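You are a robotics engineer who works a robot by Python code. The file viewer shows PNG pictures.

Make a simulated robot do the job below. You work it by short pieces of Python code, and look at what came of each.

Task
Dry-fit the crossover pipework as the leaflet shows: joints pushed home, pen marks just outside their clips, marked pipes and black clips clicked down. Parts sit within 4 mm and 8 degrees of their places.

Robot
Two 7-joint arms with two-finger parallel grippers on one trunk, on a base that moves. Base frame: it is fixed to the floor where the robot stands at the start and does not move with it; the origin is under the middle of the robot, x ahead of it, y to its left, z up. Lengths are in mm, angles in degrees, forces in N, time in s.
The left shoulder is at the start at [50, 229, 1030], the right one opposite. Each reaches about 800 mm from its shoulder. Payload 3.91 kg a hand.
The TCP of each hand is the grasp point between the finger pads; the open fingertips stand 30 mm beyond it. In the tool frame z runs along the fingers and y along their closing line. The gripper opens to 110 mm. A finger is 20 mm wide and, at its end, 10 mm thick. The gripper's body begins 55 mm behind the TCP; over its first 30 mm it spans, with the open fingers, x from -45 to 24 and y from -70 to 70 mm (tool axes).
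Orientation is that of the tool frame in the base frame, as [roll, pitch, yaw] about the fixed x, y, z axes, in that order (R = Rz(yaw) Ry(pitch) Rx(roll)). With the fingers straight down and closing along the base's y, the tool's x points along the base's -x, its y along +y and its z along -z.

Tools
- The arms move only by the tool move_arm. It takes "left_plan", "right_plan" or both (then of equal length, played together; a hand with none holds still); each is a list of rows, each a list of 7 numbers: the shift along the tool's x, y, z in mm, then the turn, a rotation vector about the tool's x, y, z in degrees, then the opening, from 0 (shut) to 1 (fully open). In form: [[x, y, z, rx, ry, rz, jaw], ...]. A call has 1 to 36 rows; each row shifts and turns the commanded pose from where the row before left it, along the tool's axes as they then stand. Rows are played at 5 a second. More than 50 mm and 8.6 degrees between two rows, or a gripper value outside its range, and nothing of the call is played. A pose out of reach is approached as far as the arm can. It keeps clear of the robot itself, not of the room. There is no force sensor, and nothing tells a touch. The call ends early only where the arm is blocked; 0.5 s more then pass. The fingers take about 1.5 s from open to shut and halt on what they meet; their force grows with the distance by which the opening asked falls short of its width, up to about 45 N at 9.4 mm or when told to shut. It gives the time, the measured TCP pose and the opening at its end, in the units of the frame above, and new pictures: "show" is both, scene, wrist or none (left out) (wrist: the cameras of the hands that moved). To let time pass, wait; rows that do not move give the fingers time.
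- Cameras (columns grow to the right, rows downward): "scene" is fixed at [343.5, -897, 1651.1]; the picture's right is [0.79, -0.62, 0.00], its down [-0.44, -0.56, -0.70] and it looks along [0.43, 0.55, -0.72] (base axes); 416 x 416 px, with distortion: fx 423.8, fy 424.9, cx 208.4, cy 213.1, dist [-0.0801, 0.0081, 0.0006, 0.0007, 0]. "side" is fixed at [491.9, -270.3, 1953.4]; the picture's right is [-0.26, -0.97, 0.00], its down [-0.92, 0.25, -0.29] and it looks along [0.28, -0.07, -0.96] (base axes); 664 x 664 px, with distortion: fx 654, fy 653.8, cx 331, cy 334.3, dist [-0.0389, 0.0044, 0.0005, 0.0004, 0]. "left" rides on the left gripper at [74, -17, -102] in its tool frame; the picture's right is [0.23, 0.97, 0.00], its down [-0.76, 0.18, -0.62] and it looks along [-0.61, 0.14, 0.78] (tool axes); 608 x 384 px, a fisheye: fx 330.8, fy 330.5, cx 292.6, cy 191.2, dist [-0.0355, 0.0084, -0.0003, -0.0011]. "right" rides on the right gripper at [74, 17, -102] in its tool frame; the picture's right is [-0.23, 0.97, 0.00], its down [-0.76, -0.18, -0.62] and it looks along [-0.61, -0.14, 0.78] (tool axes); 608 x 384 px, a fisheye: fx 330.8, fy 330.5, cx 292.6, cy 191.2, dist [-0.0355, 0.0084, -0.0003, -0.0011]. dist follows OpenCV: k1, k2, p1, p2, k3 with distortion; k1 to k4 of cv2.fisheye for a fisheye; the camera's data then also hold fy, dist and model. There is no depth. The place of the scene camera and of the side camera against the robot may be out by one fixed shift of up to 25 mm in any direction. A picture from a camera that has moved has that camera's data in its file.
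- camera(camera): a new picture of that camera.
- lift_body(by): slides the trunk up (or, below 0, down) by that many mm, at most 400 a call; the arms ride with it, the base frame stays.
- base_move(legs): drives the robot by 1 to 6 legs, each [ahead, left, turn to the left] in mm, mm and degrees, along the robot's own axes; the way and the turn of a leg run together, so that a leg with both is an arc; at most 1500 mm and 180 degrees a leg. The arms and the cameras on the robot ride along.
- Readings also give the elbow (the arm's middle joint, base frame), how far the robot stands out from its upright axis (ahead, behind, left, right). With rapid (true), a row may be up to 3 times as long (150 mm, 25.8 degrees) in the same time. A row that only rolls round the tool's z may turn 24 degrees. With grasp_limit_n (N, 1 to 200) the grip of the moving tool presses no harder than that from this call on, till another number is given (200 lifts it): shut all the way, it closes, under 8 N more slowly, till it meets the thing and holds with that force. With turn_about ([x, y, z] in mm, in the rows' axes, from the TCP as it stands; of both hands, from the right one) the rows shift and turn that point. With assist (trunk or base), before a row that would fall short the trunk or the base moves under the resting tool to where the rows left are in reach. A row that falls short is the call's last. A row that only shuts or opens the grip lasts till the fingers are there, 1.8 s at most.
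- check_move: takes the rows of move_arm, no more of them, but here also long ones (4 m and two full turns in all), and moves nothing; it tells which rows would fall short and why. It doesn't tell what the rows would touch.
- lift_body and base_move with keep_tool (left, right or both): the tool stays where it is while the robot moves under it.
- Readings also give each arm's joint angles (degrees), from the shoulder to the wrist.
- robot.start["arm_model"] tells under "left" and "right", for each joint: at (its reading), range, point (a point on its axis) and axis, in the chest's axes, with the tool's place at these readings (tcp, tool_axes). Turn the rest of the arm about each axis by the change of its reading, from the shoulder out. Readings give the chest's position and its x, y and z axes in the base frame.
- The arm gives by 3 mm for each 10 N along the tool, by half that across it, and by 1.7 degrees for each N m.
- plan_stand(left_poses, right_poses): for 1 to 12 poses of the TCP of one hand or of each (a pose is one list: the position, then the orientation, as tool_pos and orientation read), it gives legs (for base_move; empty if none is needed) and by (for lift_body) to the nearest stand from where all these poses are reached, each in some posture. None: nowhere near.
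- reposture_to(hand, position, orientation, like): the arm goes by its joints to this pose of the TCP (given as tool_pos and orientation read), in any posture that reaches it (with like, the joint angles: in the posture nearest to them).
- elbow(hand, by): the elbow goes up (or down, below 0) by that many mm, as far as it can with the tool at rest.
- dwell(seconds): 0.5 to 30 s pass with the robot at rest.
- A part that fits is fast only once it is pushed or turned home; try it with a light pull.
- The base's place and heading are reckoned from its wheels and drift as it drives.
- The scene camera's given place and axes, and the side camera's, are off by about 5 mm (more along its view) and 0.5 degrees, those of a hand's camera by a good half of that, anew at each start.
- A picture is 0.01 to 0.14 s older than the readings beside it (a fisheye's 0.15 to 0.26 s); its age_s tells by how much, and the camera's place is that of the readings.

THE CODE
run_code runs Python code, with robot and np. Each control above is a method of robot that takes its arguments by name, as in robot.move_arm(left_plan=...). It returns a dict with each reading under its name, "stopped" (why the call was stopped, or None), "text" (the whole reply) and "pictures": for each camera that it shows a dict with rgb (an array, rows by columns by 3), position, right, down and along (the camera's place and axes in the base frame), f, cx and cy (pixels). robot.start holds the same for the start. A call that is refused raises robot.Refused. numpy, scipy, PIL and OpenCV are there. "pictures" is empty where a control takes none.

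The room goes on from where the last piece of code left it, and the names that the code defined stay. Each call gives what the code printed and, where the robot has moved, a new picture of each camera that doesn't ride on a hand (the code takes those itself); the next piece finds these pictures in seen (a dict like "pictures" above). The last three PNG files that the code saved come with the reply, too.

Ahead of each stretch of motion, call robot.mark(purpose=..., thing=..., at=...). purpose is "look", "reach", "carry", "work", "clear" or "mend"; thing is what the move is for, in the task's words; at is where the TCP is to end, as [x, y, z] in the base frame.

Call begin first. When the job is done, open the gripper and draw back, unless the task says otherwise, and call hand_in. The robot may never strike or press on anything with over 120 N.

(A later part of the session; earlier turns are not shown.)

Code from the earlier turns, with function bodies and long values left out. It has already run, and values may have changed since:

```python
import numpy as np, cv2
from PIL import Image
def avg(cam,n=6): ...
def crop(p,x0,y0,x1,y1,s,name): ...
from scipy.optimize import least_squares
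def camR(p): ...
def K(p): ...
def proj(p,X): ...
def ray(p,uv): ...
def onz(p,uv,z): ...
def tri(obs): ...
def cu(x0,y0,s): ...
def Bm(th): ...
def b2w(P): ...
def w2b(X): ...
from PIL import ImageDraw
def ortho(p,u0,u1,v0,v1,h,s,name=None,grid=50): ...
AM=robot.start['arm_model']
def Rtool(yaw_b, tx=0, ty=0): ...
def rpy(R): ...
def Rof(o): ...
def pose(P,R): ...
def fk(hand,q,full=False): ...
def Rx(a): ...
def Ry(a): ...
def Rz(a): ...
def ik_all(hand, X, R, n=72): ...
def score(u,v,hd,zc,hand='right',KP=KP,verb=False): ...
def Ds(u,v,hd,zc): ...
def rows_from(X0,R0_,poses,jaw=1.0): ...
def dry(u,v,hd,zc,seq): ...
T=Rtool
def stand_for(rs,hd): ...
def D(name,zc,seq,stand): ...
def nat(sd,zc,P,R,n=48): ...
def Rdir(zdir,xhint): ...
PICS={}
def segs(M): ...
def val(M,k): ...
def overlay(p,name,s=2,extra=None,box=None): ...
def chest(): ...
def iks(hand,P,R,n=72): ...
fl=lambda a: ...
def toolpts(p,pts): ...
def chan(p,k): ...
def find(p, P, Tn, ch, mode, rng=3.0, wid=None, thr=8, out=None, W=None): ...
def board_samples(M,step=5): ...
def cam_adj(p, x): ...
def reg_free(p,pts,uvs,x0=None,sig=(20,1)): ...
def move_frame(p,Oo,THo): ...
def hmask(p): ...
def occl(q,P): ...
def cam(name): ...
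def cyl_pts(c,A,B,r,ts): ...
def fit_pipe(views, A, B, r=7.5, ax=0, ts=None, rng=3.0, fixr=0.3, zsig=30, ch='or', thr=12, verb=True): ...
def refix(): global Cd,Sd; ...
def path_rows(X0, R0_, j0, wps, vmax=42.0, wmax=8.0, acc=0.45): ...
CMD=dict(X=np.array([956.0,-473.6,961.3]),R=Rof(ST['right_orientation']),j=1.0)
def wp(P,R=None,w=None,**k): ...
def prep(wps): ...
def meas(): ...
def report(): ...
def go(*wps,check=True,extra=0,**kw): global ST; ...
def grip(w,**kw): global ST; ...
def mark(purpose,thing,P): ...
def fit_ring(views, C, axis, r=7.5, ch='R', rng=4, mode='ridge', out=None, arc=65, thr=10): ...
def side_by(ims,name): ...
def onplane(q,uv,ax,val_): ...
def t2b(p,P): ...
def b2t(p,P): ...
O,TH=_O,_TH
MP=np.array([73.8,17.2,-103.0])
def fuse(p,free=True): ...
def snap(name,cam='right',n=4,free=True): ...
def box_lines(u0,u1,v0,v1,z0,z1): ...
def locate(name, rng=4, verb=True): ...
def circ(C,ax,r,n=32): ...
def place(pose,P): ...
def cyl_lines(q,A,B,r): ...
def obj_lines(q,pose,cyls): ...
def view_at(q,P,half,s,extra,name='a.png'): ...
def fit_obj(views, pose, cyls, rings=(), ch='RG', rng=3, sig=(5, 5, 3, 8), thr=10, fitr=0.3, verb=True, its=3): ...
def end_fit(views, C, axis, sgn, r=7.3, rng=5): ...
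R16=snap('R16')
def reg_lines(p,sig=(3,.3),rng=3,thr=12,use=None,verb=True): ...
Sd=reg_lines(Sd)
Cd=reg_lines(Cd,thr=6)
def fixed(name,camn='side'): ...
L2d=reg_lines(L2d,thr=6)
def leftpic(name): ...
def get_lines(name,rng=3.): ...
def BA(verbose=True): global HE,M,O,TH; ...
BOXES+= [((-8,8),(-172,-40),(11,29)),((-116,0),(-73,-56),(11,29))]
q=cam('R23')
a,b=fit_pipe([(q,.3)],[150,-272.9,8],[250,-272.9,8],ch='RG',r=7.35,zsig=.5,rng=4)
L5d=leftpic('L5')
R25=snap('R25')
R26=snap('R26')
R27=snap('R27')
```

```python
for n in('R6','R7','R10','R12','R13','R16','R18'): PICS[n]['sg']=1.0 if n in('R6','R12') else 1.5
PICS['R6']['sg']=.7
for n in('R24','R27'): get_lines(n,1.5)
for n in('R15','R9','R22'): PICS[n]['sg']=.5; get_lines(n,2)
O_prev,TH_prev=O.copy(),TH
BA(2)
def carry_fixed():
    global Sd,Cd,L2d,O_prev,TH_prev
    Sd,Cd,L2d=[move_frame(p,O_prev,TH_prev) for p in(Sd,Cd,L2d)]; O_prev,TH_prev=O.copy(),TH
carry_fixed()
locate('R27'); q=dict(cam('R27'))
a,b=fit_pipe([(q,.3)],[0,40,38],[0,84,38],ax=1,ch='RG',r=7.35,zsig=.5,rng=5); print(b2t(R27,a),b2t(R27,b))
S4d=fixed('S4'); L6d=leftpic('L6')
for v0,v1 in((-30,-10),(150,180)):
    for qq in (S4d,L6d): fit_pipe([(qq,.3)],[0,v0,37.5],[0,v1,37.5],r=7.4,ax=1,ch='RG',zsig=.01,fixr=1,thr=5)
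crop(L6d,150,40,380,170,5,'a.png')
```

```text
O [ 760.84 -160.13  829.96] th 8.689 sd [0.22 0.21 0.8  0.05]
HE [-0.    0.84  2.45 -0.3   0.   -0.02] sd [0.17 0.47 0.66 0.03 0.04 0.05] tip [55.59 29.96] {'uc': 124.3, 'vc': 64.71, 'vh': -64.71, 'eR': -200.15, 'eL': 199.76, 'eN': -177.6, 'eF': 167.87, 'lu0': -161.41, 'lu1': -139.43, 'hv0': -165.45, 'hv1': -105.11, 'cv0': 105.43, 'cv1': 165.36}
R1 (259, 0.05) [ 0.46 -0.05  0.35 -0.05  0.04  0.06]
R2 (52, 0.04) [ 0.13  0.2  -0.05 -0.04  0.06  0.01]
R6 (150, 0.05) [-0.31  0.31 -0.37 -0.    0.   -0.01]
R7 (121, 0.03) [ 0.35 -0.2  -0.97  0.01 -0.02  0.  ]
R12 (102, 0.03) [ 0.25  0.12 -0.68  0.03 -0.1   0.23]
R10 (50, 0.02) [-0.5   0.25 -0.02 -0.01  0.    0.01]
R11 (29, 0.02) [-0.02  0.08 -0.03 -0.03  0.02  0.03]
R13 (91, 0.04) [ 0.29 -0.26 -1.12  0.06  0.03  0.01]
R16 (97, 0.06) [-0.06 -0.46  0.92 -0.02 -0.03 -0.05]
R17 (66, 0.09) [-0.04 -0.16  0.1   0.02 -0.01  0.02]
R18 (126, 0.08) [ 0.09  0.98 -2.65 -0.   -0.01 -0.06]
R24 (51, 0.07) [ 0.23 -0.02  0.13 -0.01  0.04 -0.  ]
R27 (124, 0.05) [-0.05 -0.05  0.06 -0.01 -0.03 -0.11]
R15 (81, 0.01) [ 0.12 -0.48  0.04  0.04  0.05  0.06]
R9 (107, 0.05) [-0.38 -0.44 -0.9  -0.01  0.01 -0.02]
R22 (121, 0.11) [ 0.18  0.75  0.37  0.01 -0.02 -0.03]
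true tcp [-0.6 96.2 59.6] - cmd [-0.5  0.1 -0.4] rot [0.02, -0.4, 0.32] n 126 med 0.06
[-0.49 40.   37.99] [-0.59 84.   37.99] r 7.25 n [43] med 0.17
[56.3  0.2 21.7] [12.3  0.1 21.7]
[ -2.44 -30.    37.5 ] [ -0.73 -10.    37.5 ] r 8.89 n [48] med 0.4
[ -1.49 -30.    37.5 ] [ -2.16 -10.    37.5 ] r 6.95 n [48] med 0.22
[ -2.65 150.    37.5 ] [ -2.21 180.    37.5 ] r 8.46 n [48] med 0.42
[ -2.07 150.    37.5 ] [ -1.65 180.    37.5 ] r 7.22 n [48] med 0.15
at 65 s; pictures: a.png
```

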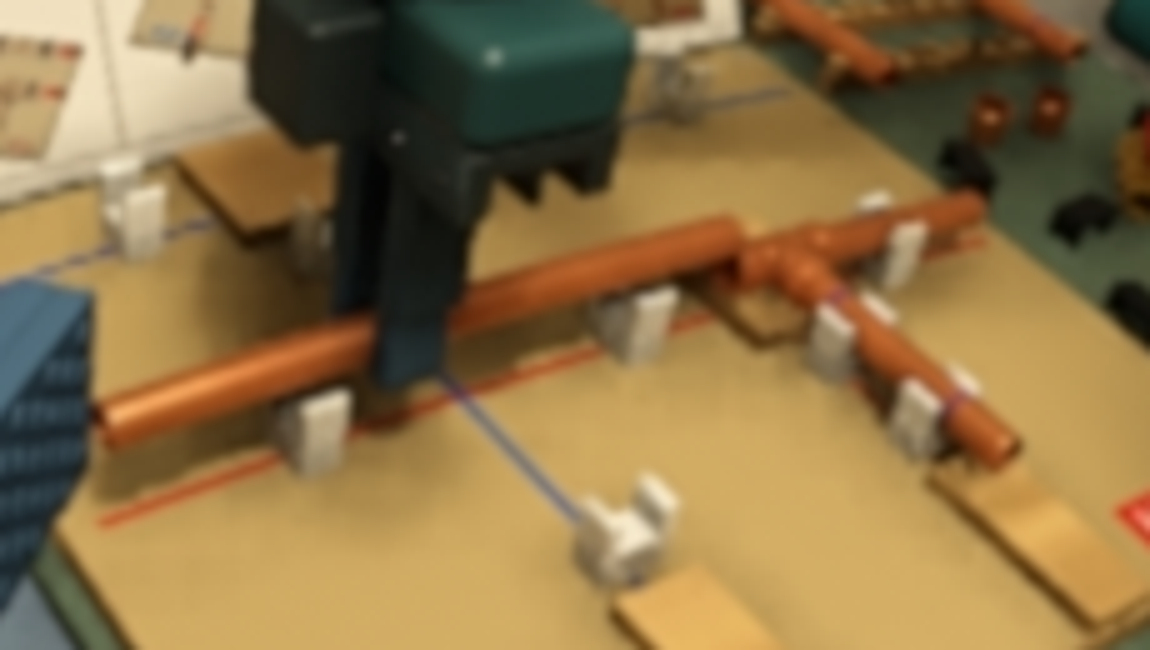

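```python
go(wp([0.5,97,42.2],T(89.8),v=7),extra=2)
R28=snap('R28',free=False); locate('R28')
S4d=fixed('S4'); ortho(S4d,-40,40,-100,70,20,7,'a.png',10)
L6d=leftpic('L6'); crop(L6d,230,55,350,140,9,'b.png')
```

```text
t 65.9 tcp [-0.9 97.5 43.6] err [-1.4  0.5  1.4] rot [-0.0, -0.1, 0.21] w 13.7 q [ 41  19 -56  82  43 -94  -7] chest 1274.9 
true tcp [ 0.2 97.1 43. ] - cmd [-0.3  0.1  0.8] rot [-0.14, -0.01, 0.13] n 110 med 0.04
at 66 s; pictures: scene, side, a.png, b.png
```

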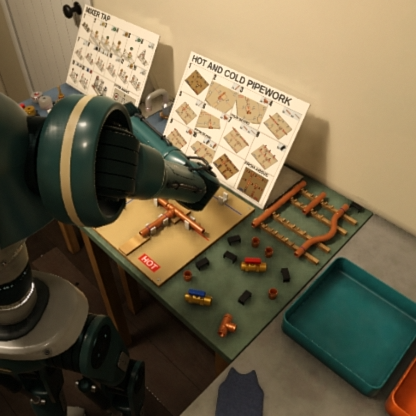

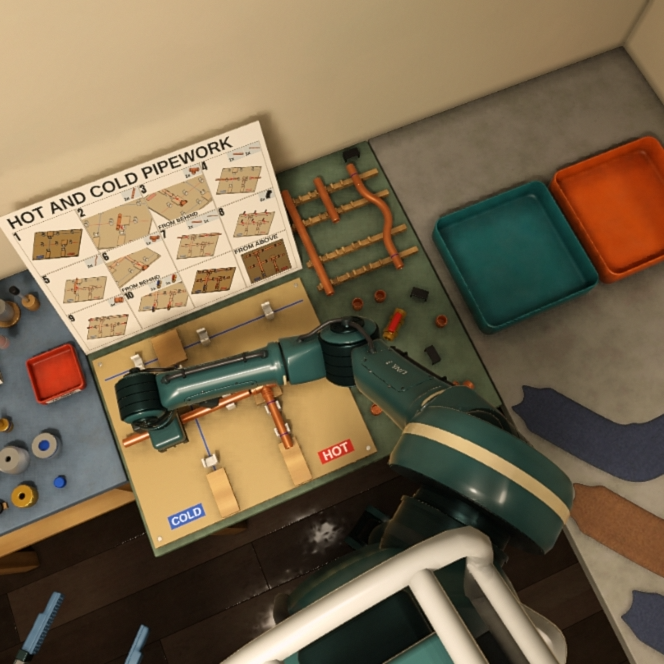

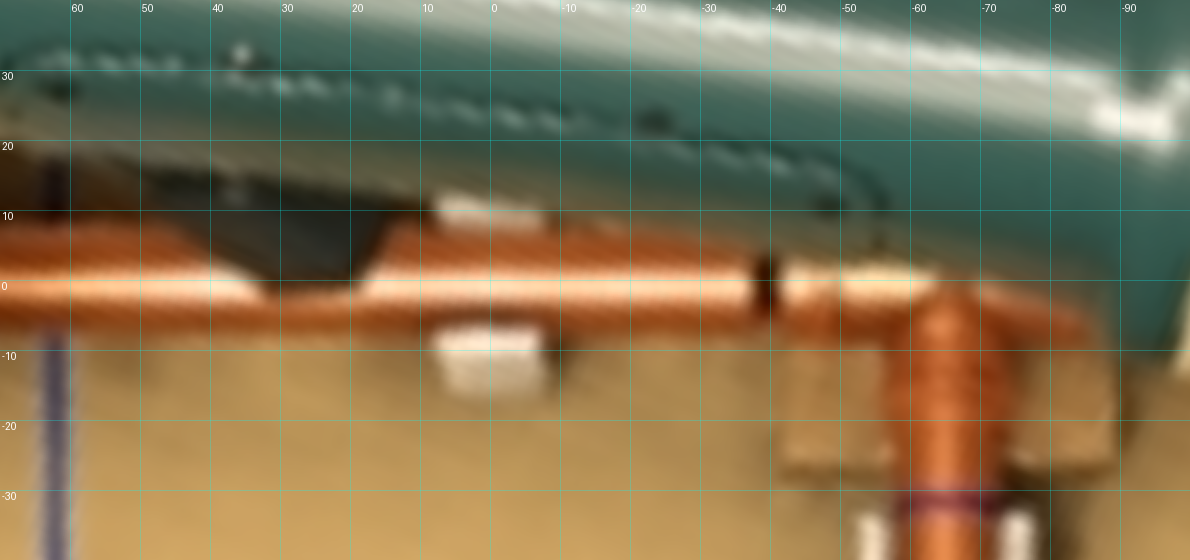

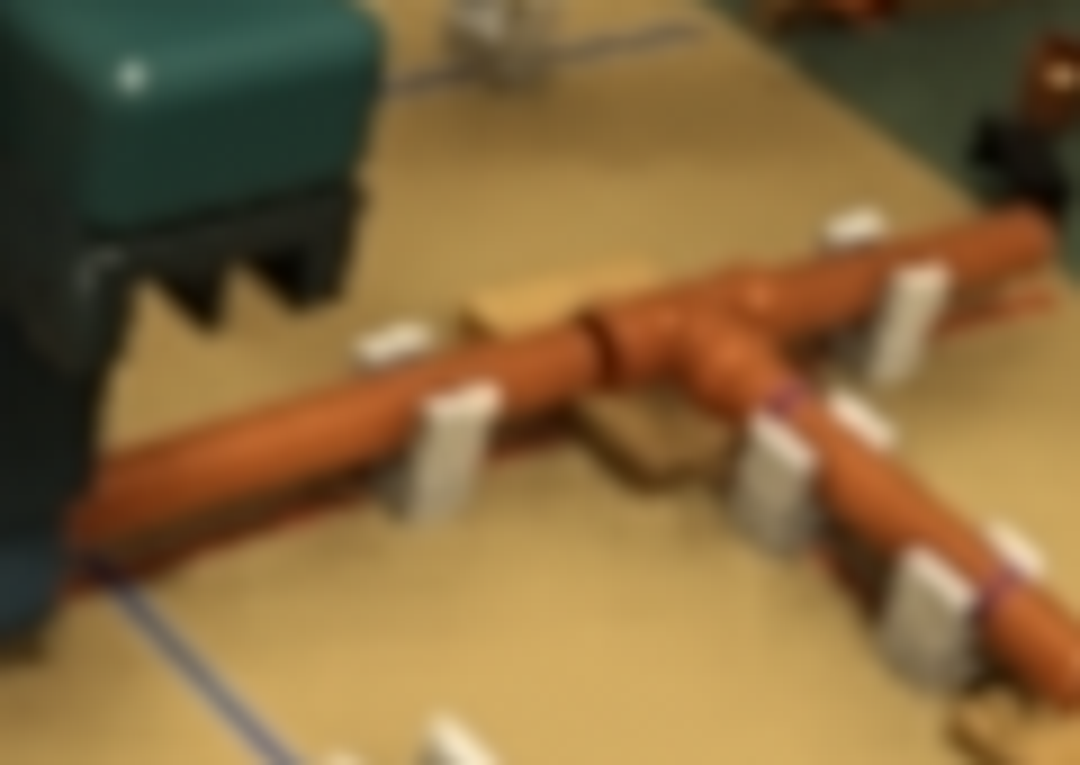

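```python
mark('work','long pipe for the hot main',[0,78,43])
go(wp([0.5,73.8,42.8],v=6),extra=1)
R29=snap('R29',free=False); locate('R29')
```

```text
t 67.2 tcp [-0.9 78.1 44. ] err [-1.4  4.3  1.2] rot [0.1, -0.1, 0.31] w 13.7 q [ 39  23 -55  87  44 -94  -7] chest 1273.5 
true tcp [-0.5 78.  43.1] - cmd [-1.   4.2  0.3] rot [0.08, -0.16, 0.26] n 99 med 0.05
at 67 s; pictures: scene, side
```

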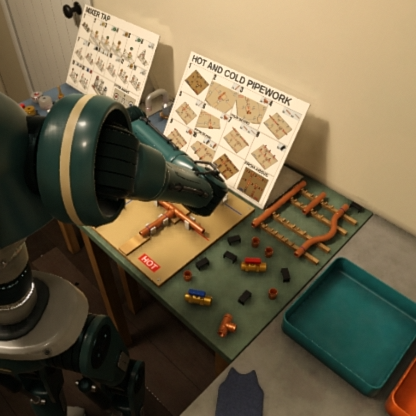

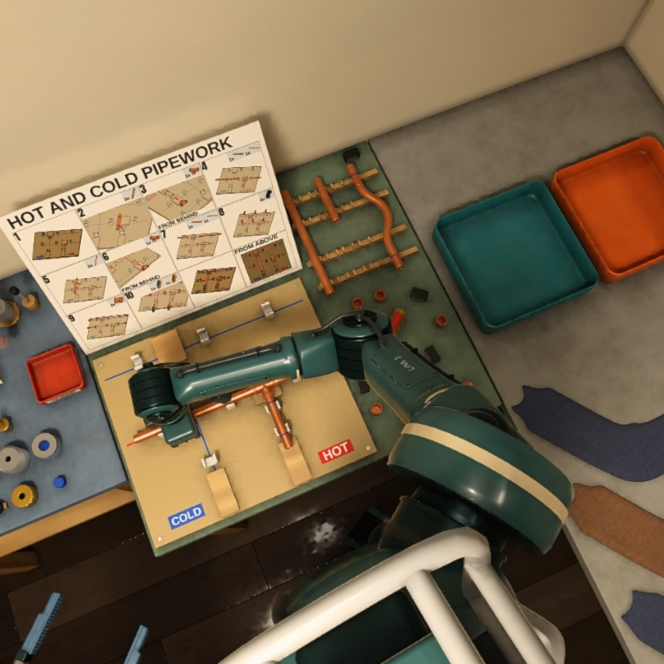

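```python
go(wp([0.0,79.8,43],v=6),extra=1)
R30=snap('R30',free=False); locate('R30')
for n in('R3','R4','R23'): locate(n)
S5d=fixed('S5')
side_by([ortho(S5d,90,400,-480,-330,8,3.5,None,10),ortho(cam('R2'),90,400,-480,-330,8,3.5,None,10),ortho(cam('R16'),90,400,-480,-330,8,3.5,None,10)],'a.png')
crop(R16,430,0,608,260,5,'b.png')
```

```text
t 67.9 tcp [ 0.  78.  44.9] err [ 0.  -1.8  1.9] rot [0.1, -0.1, 0.21] w 13.7 q [ 40  22 -55  86  44 -94  -7] chest 1274.0 
true tcp [-0.6 78.1 43. ] - cmd [-0.6 -1.7  0. ] rot [0.08, -0.17, 0.23] n 101 med 0.05
true tcp [ 159.2 -339.6   69.1] - cmd [-0.4 -0.2  1.1] rot [0.2, 0.1, -0.02] n 31 med 0.03
true tcp [ 158.5 -341.    31.4] - cmd [-1.2 -1.5  0.5] rot [0.07, 0.16, -0.03] n 22 med 0.03
true tcp [ 203.4 -272.4   60.2] - cmd [-0.5  0.4 -1.8] rot [0.08, -0.12, 0.26] n 80 med 0.05
at 68 s; pictures: scene, side, a.png, b.png
```

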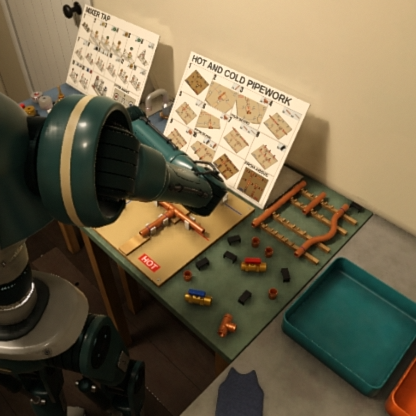

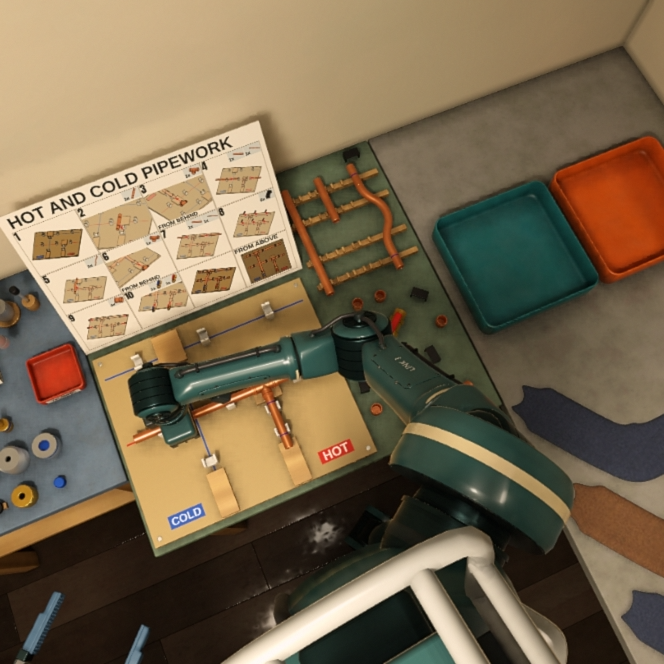

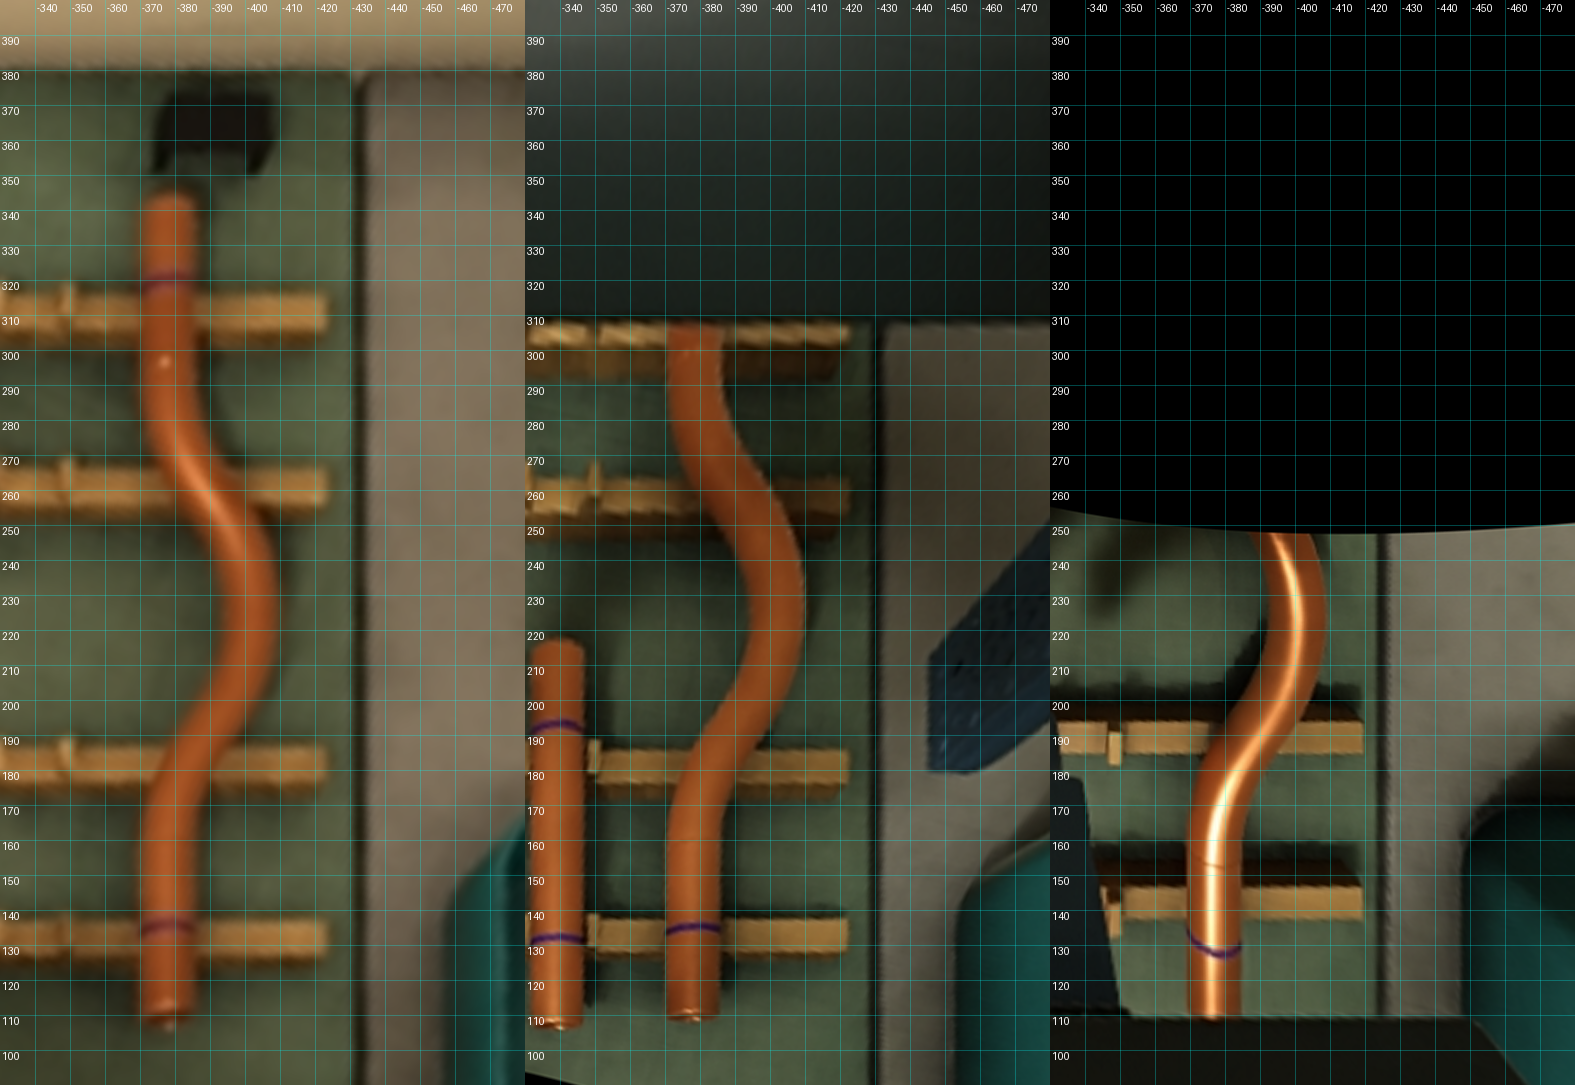

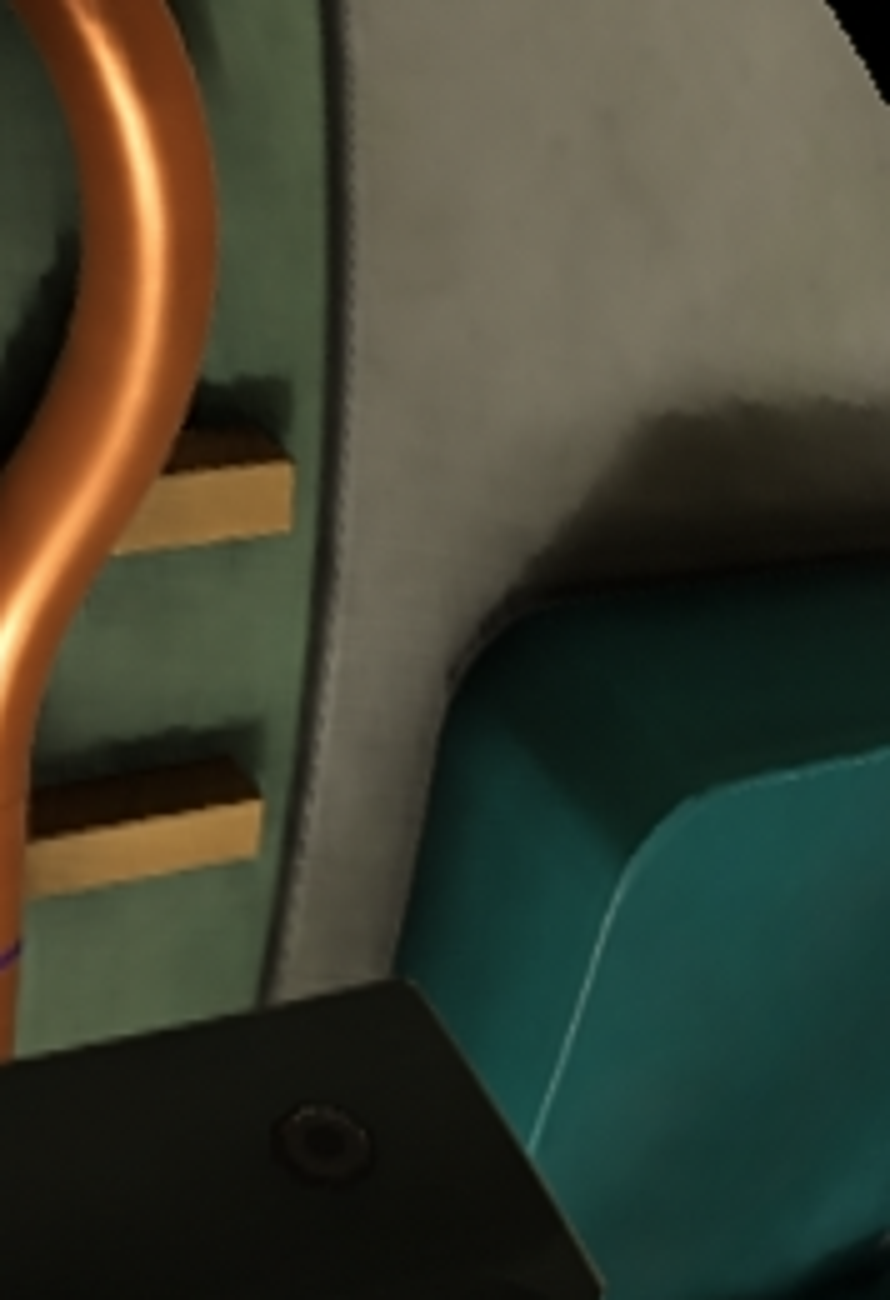

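```python
BOXES+= [((-8,8),(-60,170),(11,29))]
AL=49.
Rp=T(0,-AL); Rq=T(0,90-AL); zp=(Bm(TH).T@Rp)[:,2]; zq=(Bm(TH).T@Rq)[:,2]; print(zp,zq)
apex=np.array([226.2,-401.7,7.5]); Pp=apex-24.5*zp; Pq=np.array([0,64.7,44.3])-24.5*zq; print(Pp,Pq)
C_,Rc_=chest(); print('shoulder',w2b(C_+Rc_@[50,-229,0]))
for dz in(-240,-210,-180,-120,-60,0):
    print(dz,end=' ')
    for P,R in((Pp-22*zp+[0,0,40],Rp),(Pp-22*zp,Rp),(Pp,Rp),(Pq+[0,0,40],Rq),(Pq,Rq)):
        s=[a for a in iks('right',np.array(P)-[0,0,dz],R) if a[0][5]<0 and a[0][1]<100]
        def mg(a): m=np.minimum(a[0]-np.array(AM['right']['range'])[:,0],np.array(AM['right']['range'])[:,1]-a[0]); m[3]=99; return m.min()
        b=max(s,key=mg) if s else None; print('-' if b is None else '%d %s'%(mg(b),b[0].round().astype(int)),end=' | ')
    print()
for nm,q in(('R2',cam('R2')),('R3',cam('R3')),('R4',cam('R4')),('R16',cam('R16')),('R23',cam('R23')),('S',S5d)):
    q=dict(q); q.pop('mask',None); print(nm,134+fit_ring([q],[134,-377.7,7.5],[1,0,0],thr=5))
print(318.5+fit_ring([S5d,Cd],[318.5,-377.7,7.5],[1,0,0],thr=4),134+fit_ring([Cd],[134,-377.7,7.5],[1,0,0],thr=4))
```

```text
[-0.   0.8 -0.7] [-0.  -0.7 -0.8]
[ 226.2 -420.2   23.6] [ 0.  80.8 62.8]
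shoulder [-271.  -248.7  444. ]
-240 13 [ 115   84 -124   32  147 -101  -14] | 15 [ 79  84 -89  31 145 -99 -17] | 19 [ 49  85 -56  37 140 -96 -14] | 7 [ 121   -2 -137   67  134 -107   80] | 9 [ 115   -1 -134   68  130 -105   83] | 
-210 15 [  87   84  -98   31  146 -100  -16] | 16 [ 60  81 -72  28 144 -98 -20] | 20 [ 40  82 -47  34 139 -95 -17] | 8 [ 118   -3 -138   68  134 -104   81] | 11 [ 112   -1 -136   67  129 -102   84] | 
-180 16 [ 65  82 -76  29 144 -99 -19] | 16 [ 57  78 -74  22 148 -98 -24] | 20 [ 43  79 -56  30 143 -94 -21] | 11 [ 113   -1 -135   68  129 -103   84] | 12 [ 107    0 -133   67  124 -102   86] | 
-120 15 [  55   74  -72   16  147 -100  -27] | - | - | 13 [ 104   -1 -134   66  123 -100   86] | 15 [  98   -1 -131   63  117 -100   88] | 
-60 - | - | - | 15 [  95   -1 -132   61  117  -99   87] | 16 [  88   -2 -129   56  111  -98   87] | 
0 - | - | - | 17 [  85   -3 -130   53  110  -97   86] | 17 [  78   -4 -127   44  104  -97   84] | 
R2 [133.5]
R3 [133.7]
R4 [133.6]
R16 [133.6]
R23 [133.3]
S [133.5]
[317.  316.8] [133.3]
at 68 s; pictures: none, as the robot has not moved
```

```python
apex=np.array([225.3,-401.7,7.5]); Pp=apex-24.5*zp
mark('clear','long pipe for the hot main',[0,78,90])
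go(wp([-0.4,78,43],w=24,v=6),extra=1)
mark('reach','crossover pipe',Pp)
go(wp([-0.4,78,100],b=35,v=25),wp([110,-200,110],T(35,-18),b=80),wp([190,-405,95],Rp,21))
ST=robot.lift_body(by=-195,keep_tool='right'); print(ST['text']); report()
```

```text
t 68.6 tcp [-2.2 78.4 41.3] err [-1.8  0.4 -1.7] rot [0.1, -0.1, 0.21] w 23.7 q [ 39  22 -55  86  44 -94  -7] chest 1273.9 
t 72.4 tcp [ 188.8 -406.    93.2] err [-1.2 -1.  -1.8] rot [0.1, 0.2, 0.21] w 21.6 q [  7  61  10  35 106 -93 -22] chest 1273.9 
t: 75.9
left_tool_pos: [464.6, 48.8, 872.7]
left_orientation: [-179.4, -78.0, -33.9]
left_grip_width: 110.0
left_joint angles: [59.7, 82.2, -93.1, 122.5, -5.2, 32.8, -118.1]
left_elbow: [40.6, 137.7, 1043.8]
right_tool_pos: [1009.1, -532.7, 924.3]
right_orientation: [131.1, -0.1, -171.1]
right_grip_width: 21.6
right_joint angles: [-19.0, 74.1, 41.7, 59.1, 115.4, -101.4, 3.8]
right_elbow: [735.8, -671.5, 1004.9]
trunk travel left (down, up): [-300.0, 203.0]
robot x, y, heading: [337.5, -317.0, 44.1]
stands out: [415.0, 295.0, 596.0, 799.0]
chest position: [336.3, -315.9, 1077.7]
chest axes: [[0.7186, 0.6954, 0.0001], [-0.6954, 0.7186, 0.0], [-0.0001, 0.0, 1.0]]
t 75.9 tcp [ 189.1 -405.8   94.3] err [-0.9 -0.8 -0.7] rot [-0.1, 0.1, 0.21] w 21.6 q [ -19   74   42   59  115 -101    4] chest 1077.7
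at 76 s; pictures: scene, side
```

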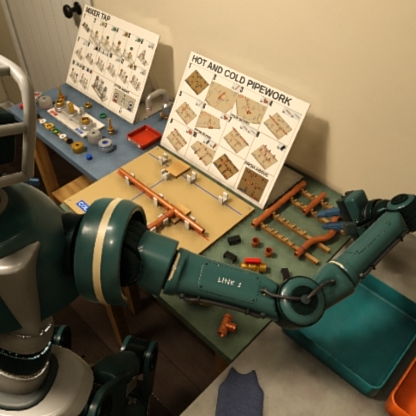

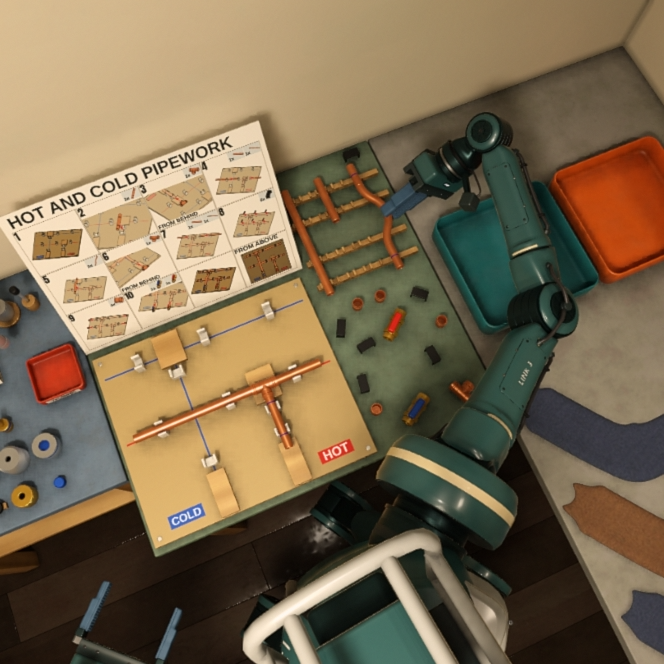

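```python
R31=snap('R31',free=False); locate('R31')
go(wp(Pp-22*zp+[0,0,22],Rp,21,b=10,v=18),wp(Pp-20*zp,v=10),extra=2)
R32=snap('R32',free=False); locate('R32'); q=cam('R32')
def cross_curve(us):
    # offset of the crossover's centre line from its straight axis
    x=np.abs(us); Rb=46.; th=np.arccos(1-24/(2*Rb)); h=Rb*np.sin(th)
    return np.where(x<h,24-Rb+np.sqrt(np.maximum(Rb*Rb-x*x,0)),np.where(x<2*h,Rb-np.sqrt(np.maximum(Rb*Rb-(2*h-x)**2,0)),0))
def tube_pts(c,C,r):
    a=np.gradient(C,axis=0); a/=np.linalg.norm(a,axis=1)[:,None]; d=c-C; d-=a*(d*a).sum(1)[:,None]; L=np.linalg.norm(d,axis=1)[:,None]; d/=L; s=np.cross(a,d); k=r/L
    n1=k*d+np.sqrt(1-k*k)*s; n2=k*d-np.sqrt(1-k*k)*s; return np.r_[C+r*n1,C+r*n2],np.r_[n1,n2],np.r_[a,a]
us=np.linspace(-115,115,93); Cx=np.c_[225.3+us,-377.7-cross_curve(us),7.5+0*us]
Pt,_,_=tube_pts(w2b(q['position']),Cx,7.5)
overlay(q,'a.png',2.4,[Pt[:93],Pt[93:]],(0,0,608,260))
print(b2t(dict(X=R32['Xt'],R=R32['Rt']),apex))
```

```text
few lines 6
t 77.9 tcp [ 225.1 -434.9   35.6] err [-0.2  0.4 -1.1] rot [-0.1, 0.1, 0.21] w 21.6 q [  30   74  -10   28  112 -104  -16] chest 1077.8 
few lines 0
Traceback (most recent call last):
  File "code61", line 14, in <module>
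    print(b2t(dict(X=R32['Xt'],R=R32['Rt']),apex))
                     ~~~^^^^^^
KeyError: 'Xt'
at 78 s; pictures: scene, side, a.png
```

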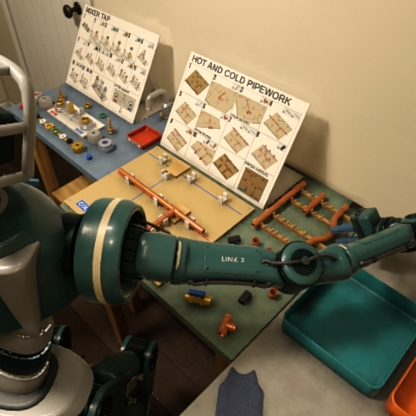

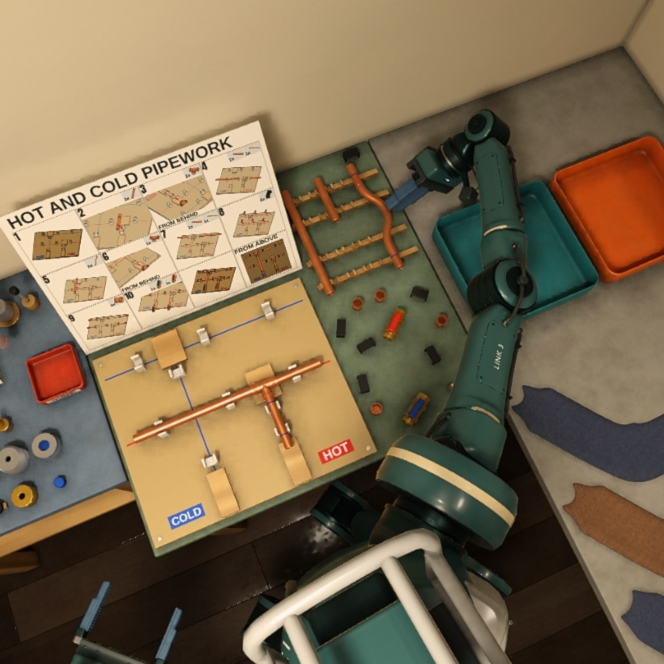

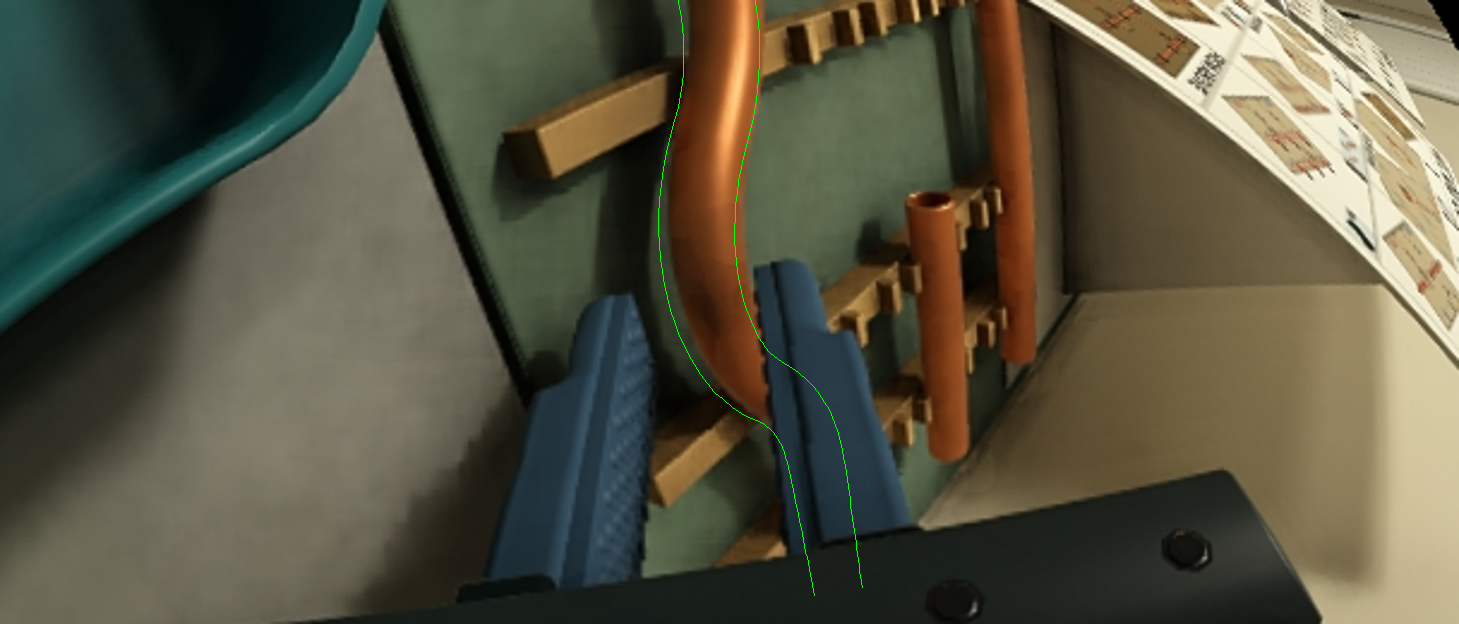

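```python
def cross_curve(us,H=24.,Lh=66.,kind=0):
    x=np.abs(us)
    if kind==0:
        Rb=(Lh*Lh+H*H)/(4*H); h=Lh/2
        return np.where(x<h,H-Rb+np.sqrt(np.maximum(Rb*Rb-x*x,0)),np.where(x<Lh,Rb-np.sqrt(np.maximum(Rb*Rb-(Lh-x)**2,0)),0))
    return np.where(x<Lh,H*.5*(1+np.cos(np.pi*x/Lh)),0)
def fit_curve(views,mk,x0,sig,rng=5,verb=True,thr=10,ch='RG'):
    x=np.array(x0,float)
    def mod(q,x):
        C,r=mk(x); P,N,Tn=tube_pts(w2b(q['position']),C,r); return b2w(P),N@Bm(TH).T,Tn@Bm(TH).T
    for it in range(3):
        ob=[]
        for q,sg in views:
            P,N,Tn=mod(q,x); ob.append(find(q,P,Tn,ch,'edge',rng if it==0 else 2,thr=thr,out=N))
        f=lambda x: np.r_[np.concatenate([((proj(q,mod(q,x)[0][i])-uv)*n).sum(1)/sg for (q,sg),(i,uv,n) in zip(views,ob) if len(i)]),(x-x0)/np.array(sig)]
        s=least_squares(f,x,loss='soft_l1'); x=s.x
    if verb:
        with np.printoptions(precision=2): print(x,[len(o[0]) for o in ob],round(float(np.median(np.abs(s.fun))),2))
    return x
us=np.linspace(-108,108,73)
for kind in(0,1):
    mk=lambda x:(np.c_[x[0]+us,x[1]+x[6]*us/100-cross_curve(us,x[3],x[4],kind),x[2]+0*us],x[5])
    xs=fit_curve([(cam('R2'),.3),(cam('R3'),.3),(cam('R16'),.3),(cam('R23'),.3),(S5d,.3),(Cd,.3)],mk,[225.3,-377.7,7.5,24,66,7.3,0],[2,2,2,3,10,.3,1])
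    x32=fit_curve([(cam('R32'),.3)],mk,xs,[.01,3,3,.01,.01,.3,.01],rng=7)
    ap=np.array([x32[0],x32[1]-x32[3],x32[2]]); print('apex',[xs[0],xs[1]-xs[3],xs[2]],'in tool',b2t(R32,ap),'tcp',w2b(R32['X']),'cmd',w2b(CMD['X']))
```

```text
[ 226.56 -378.02    6.33   23.59   69.13    7.28    0.05] [117, 35, 80, 33, 146, 146] 1.01
[ 226.56 -373.14    5.95   23.59   69.13    7.5     0.05] [46] 0.77
apex [np.float64(226.56300874139956), np.float64(-401.60642057004753), np.float64(6.32638645174049)] in tool [-2.5  2.3 48. ] tcp [ 224.2 -434.4   35.8] cmd [ 225.3 -435.3   36.7]
[ 226.31 -377.96    6.65   24.22   66.34    7.23   -0.01] [115, 34, 81, 27, 146, 146] 1.05
[ 226.3  -374.05    6.71   24.22   66.34    7.39   -0.01] [45] 1.7
apex [np.float64(226.30517761709146), np.float64(-402.179442673794), np.float64(6.648300243395044)] in tool [-2.2  1.8 46.4] tcp [ 224.2 -434.4   35.8] cmd [ 225.3 -435.3   36.7]
at 78 s; pictures: none, as the robot has not moved
```

```python
VV=[(cam('R2'),.3),(cam('R16'),.3),(cam('R23'),.3),(cam('R3'),.3),(S5d,.3),(Cd,.3)]
s2=fit_pipe([(cam('R2'),.3),(S5d,.3),(Cd,.3)],[250,-307.4,7],[335,-307.4,7],ch='RG',r=7.3,zsig=2); l1=fit_pipe(VV,[130,-239.6,7],[330,-239.6,7],ch='RG',r=7.3,zsig=2)
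def seam(views):
    ob=[]
    for q in views:
        P=np.c_[np.arange(120,300,5.),np.full(36,-436.5),np.full(36,-12.5)]; i,uv,n=find(q,b2w(P),np.tile(Bm(TH)[:,0],(36,1)),'Y','ridge',8 if q['model']=='fisheye' else 3,wid=3,thr=6); ob.append((P[i],uv,n))
    return ob
vs=[cam('R2'),cam('R16'),cam('R23'),cam('R3'),S5d,Cd]; ob=seam(vs)
s=least_squares(lambda x:np.concatenate([((proj(q,b2w(P+[0,x[0],x[1]]))-uv)*n).sum(1)/.3 for q,(P,uv,n) in zip(vs,ob) if len(P)]),[0,0],loss='soft_l1'); print('seam',s.x+[-436.5,-12.5],[len(o[0]) for o in ob],np.median(np.abs(s.fun))); sm=s.x
q=cam('R32'); (Ps,uvs,ns),=seam([q]); Ps=Ps+[0,*sm]
mk=lambda x:(np.c_[x[0]+us,x[1]+x[6]*us/100-cross_curve(us,x[3],x[4],0),x[2]+0*us],x[5]); xs=fit_curve(VV,mk,[225.3,-377.7,7.5,24,69,7.3,0],[.5,2,2,3,10,.3,1])
Cs=[mk(xs)[0],np.linspace(s2[0],s2[1],20),np.linspace(l1[0],l1[1],40)]
def mod(q):
    o=[tube_pts(w2b(q['position']),C,7.3) for C in Cs]; return b2w(np.concatenate([a[0] for a in o])),np.concatenate([a[1] for a in o])@Bm(TH).T,np.concatenate([a[2] for a in o])@Bm(TH).T
x=np.zeros(6)
for it in range(3):
    qq=cam_adj(q,x); P,N,Tn=mod(qq); i,uv,n=find(qq,P,Tn,'RG','edge',6 if it==0 else 2,thr=10,out=N)
    s=least_squares(lambda x:np.r_[((proj(cam_adj(q,x),P[i])-uv)*n).sum(1)/.4,((proj(cam_adj(q,x),b2w(Ps))-uvs)*ns).sum(1)/.4,x[:3]/2,x[3:]/.15],x,loss='soft_l1'); x=s.x
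qq=cam_adj(q,x); dR=camR(qq).T@camR(q); Xt=qq['position']-dR@(q['position']-R32['X']); print(x,len(i),len(Ps),np.median(np.abs(s.fun)),'true tcp',w2b(Xt),'-cmd',(Xt-CMD['X'])@Bm(TH))
apex=np.array([xs[0],xs[1]-xs[3],xs[2]]); print(apex,b2t(dict(X=Xt,R=dR@R32['R']),apex)); Xt32=Xt
```

```text
[ 250.   -307.56    8.43] [ 335.   -307.48    8.42] r 7.23 n [22, 48, 48] med 0.45
[ 130.   -239.68    7.64] [ 330.   -239.56    7.8 ] r 7.37 n [18, 27, 18, 27, 48, 48] med 0.53
seam [-440.3  -16. ] [36, 25, 26, 22, 36, 36] 2.436839470168186
[ 226.55 -378.02    6.32   23.59   69.13    7.27    0.05] [117, 81, 33, 35, 146, 146] 1.02
[-3.4  2.6 -2.6 -0.1  0.3 -0.3] 131 15 0.6633684040544208 true tcp [ 224.2 -439.1   36.2] -cmd [-1.1 -3.8 -0.5]
[ 226.5 -401.6    6.3] [-2.5  2.  47.9]
at 78 s; pictures: none, as the robot has not moved
```

```python
def finger_lines(X,R,w,zs=(30,5),th=10):
    o=[]
    for sg in(-1,1):
        c=lambda z:[[x,sg*y,z] for x,y in((10,w/2),(10,w/2+th),(-10,w/2+th),(-10,w/2),(10,w/2))]
        ls=[c(z) for z in zs]+[[[x,sg*y,zs[0]],[x,sg*y,zs[-1]]] for x in(-10,10) for y in(w/2,w/2+th)]
        o+=[w2b(np.array(l,float)@R.T+X) for l in ls]
    return o
S6d=fixed('S6'); C6d=fixed('C6','scene'); fl_=finger_lines(CMD['X'],CMD['R'],21.6)
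side_by([view_at(S6d,[225,-415,20],22,16,fl_),view_at(S6d,[225,-415,20],22,16,[])],'a.png')
side_by([view_at(C6d,[225,-415,20],22,16,fl_),view_at(C6d,[225,-415,20],22,16,[])],'b.png')
```

```text
at 78 s; pictures: a.png, b.png
```

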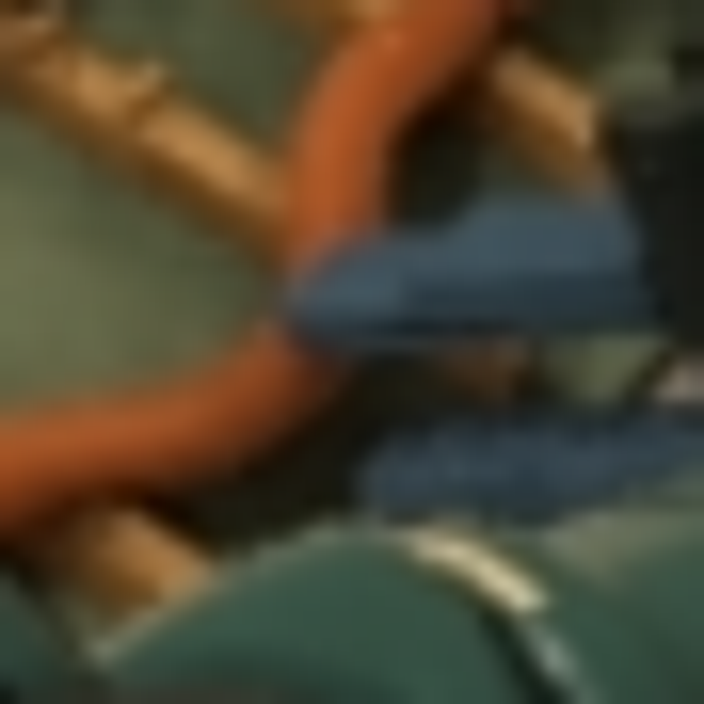

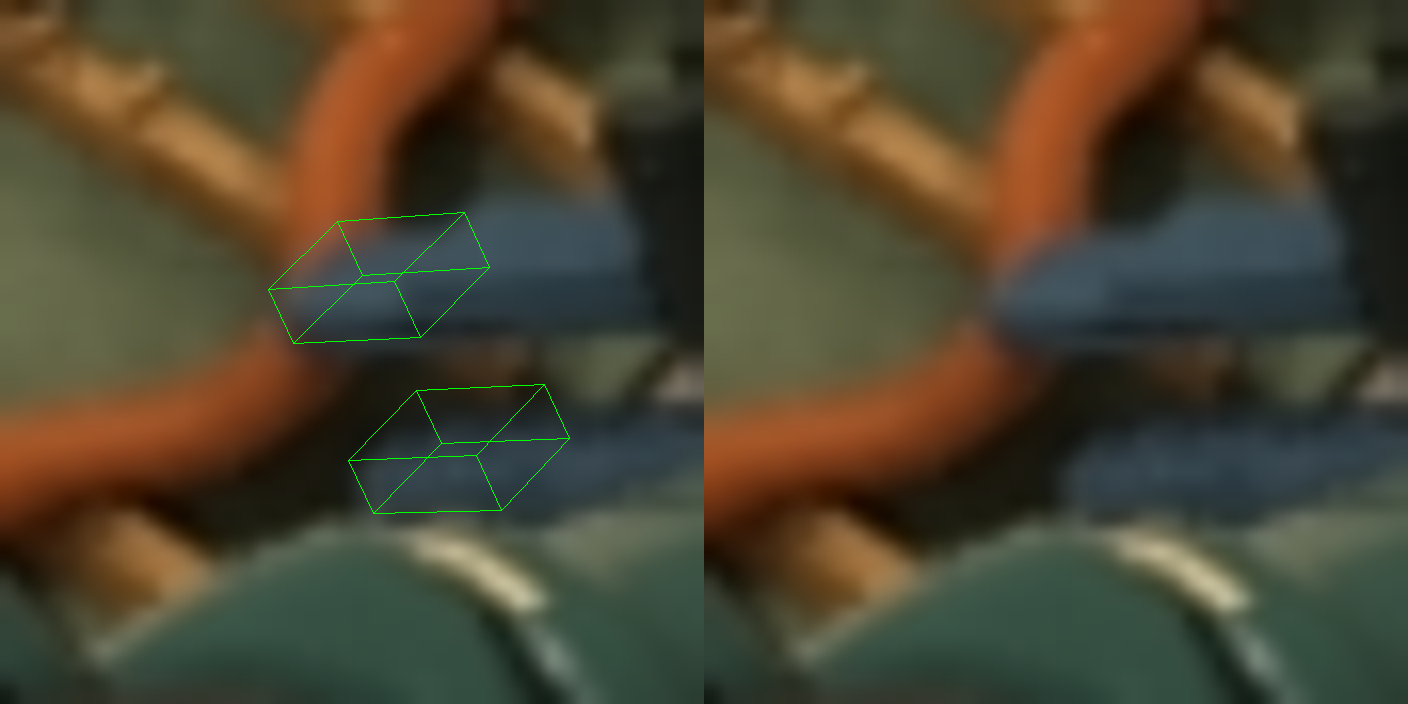

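```python
def view_at(q,P,half,s,extra,name='_t.png'):
    uv=proj(q,b2w(P))[0]; x0=int(uv[0]-half); y0=int(uv[1]-half); return overlay(q,None,s,extra,(x0,y0,x0+2*half,y0+2*half))
def overlay(p,name,s=2,extra=None,box=None):
    x0,y0,x1,y1=box or (0,0,p['rgb'].shape[1],p['rgb'].shape[0])
    im=Image.fromarray(p['rgb']).crop((x0,y0,x1,y1)).resize((int((x1-x0)*s),int((y1-y0)*s)),Image.BICUBIC); d=ImageDraw.Draw(im)
    for pl in (extra or []):
        uv=(proj(p,b2w(pl))+.5-[x0,y0])*s
        if len(uv)==1: d.ellipse([uv[0,0]-2,uv[0,1]-2,uv[0,0]+2,uv[0,1]+2],outline=(0,255,0))
        else: d.line([tuple(a) for a in uv],fill=(0,255,0))
    if name: im.save(name)
    return im
def crop(p,x0,y0,x1,y1,s,name=None):
    im=Image.fromarray(p['rgb'] if isinstance(p,dict) else p).crop((x0,y0,x1,y1)).resize((int((x1-x0)*s),int((y1-y0)*s)),Image.BICUBIC)
    if name: im.save(name)
    return im
side_by([view_at(S6d,[225,-415,20],22,16,fl_),view_at(S6d,[225,-415,20],22,16,[])],'a.png')
```

```text
at 78 s; pictures: a.png
```

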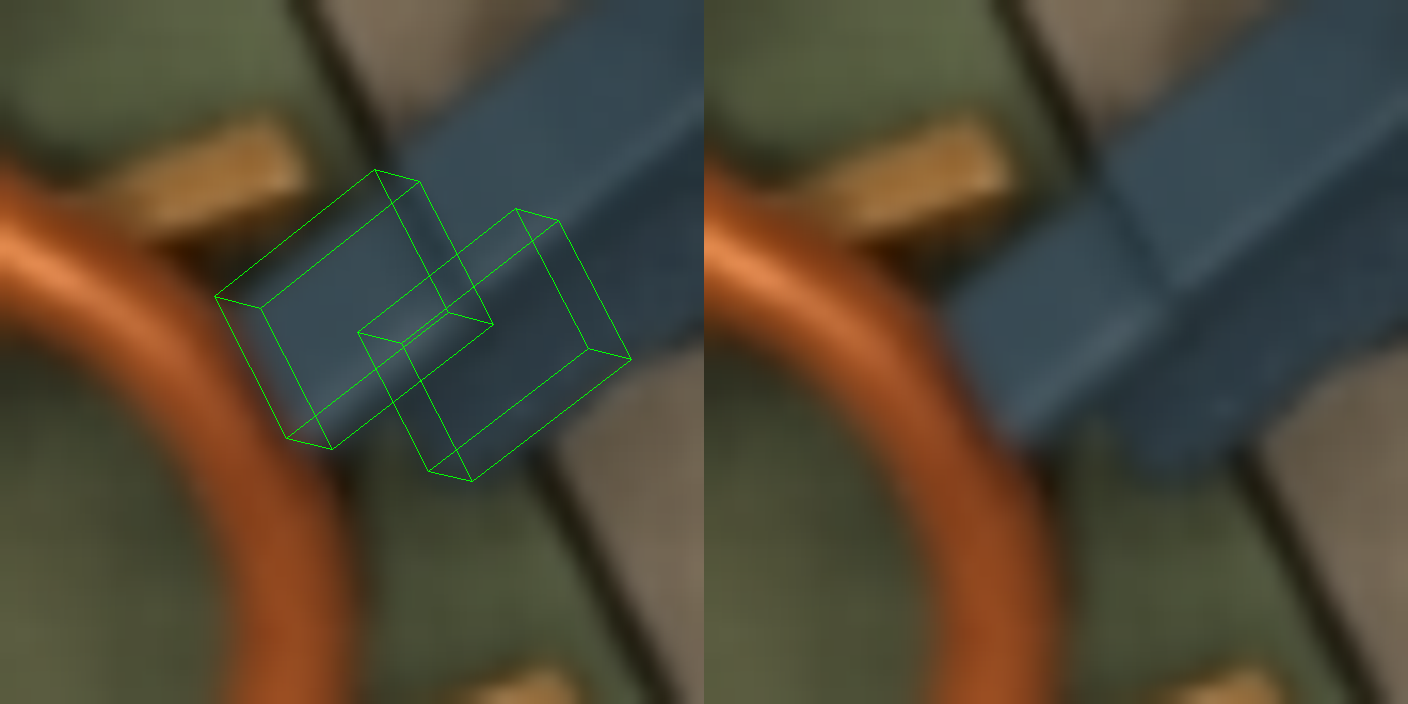

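```python
yb=(Bm(TH).T@Rp)[:,1]; P0=w2b(CMD['X'])
go(wp(P0+2.4*yb+[1,0,0]+5*zp,w=18.5,b=2,v=6),wp(P0+2.4*yb+[1,0,0]+20*zp,v=6),extra=2)
R33=snap('R33',free=False)
x33=fit_curve([(cam('R33'),.3)],mk,xs,[.01,3,3,.01,.01,.05,.01],rng=7); ap=np.array([x33[0],x33[1]-x33[3],x33[2]]); print(b2t(R33,ap))
S6d=fixed('S6'); side_by([crop(R33,200,30,400,240,3.4),view_at(S6d,[225,-405,10],22,16,finger_lines(CMD['X'],CMD['R'],18.5))],'a.png')
```

```text
t 79.2 tcp [ 225.7 -419.8   25.3] err [-0.6 -1.2 -0. ] rot [-0.2, -0.0, 0.11] w 19.1 q [  22   74   -7   34  116 -100  -13] chest 1077.8 
[ 226.55 -375.71    8.22   23.59   69.13    7.38    0.05] [40] 0.84
[-0.4  0.5 26.2]
at 79 s; pictures: scene, side, a.png
```

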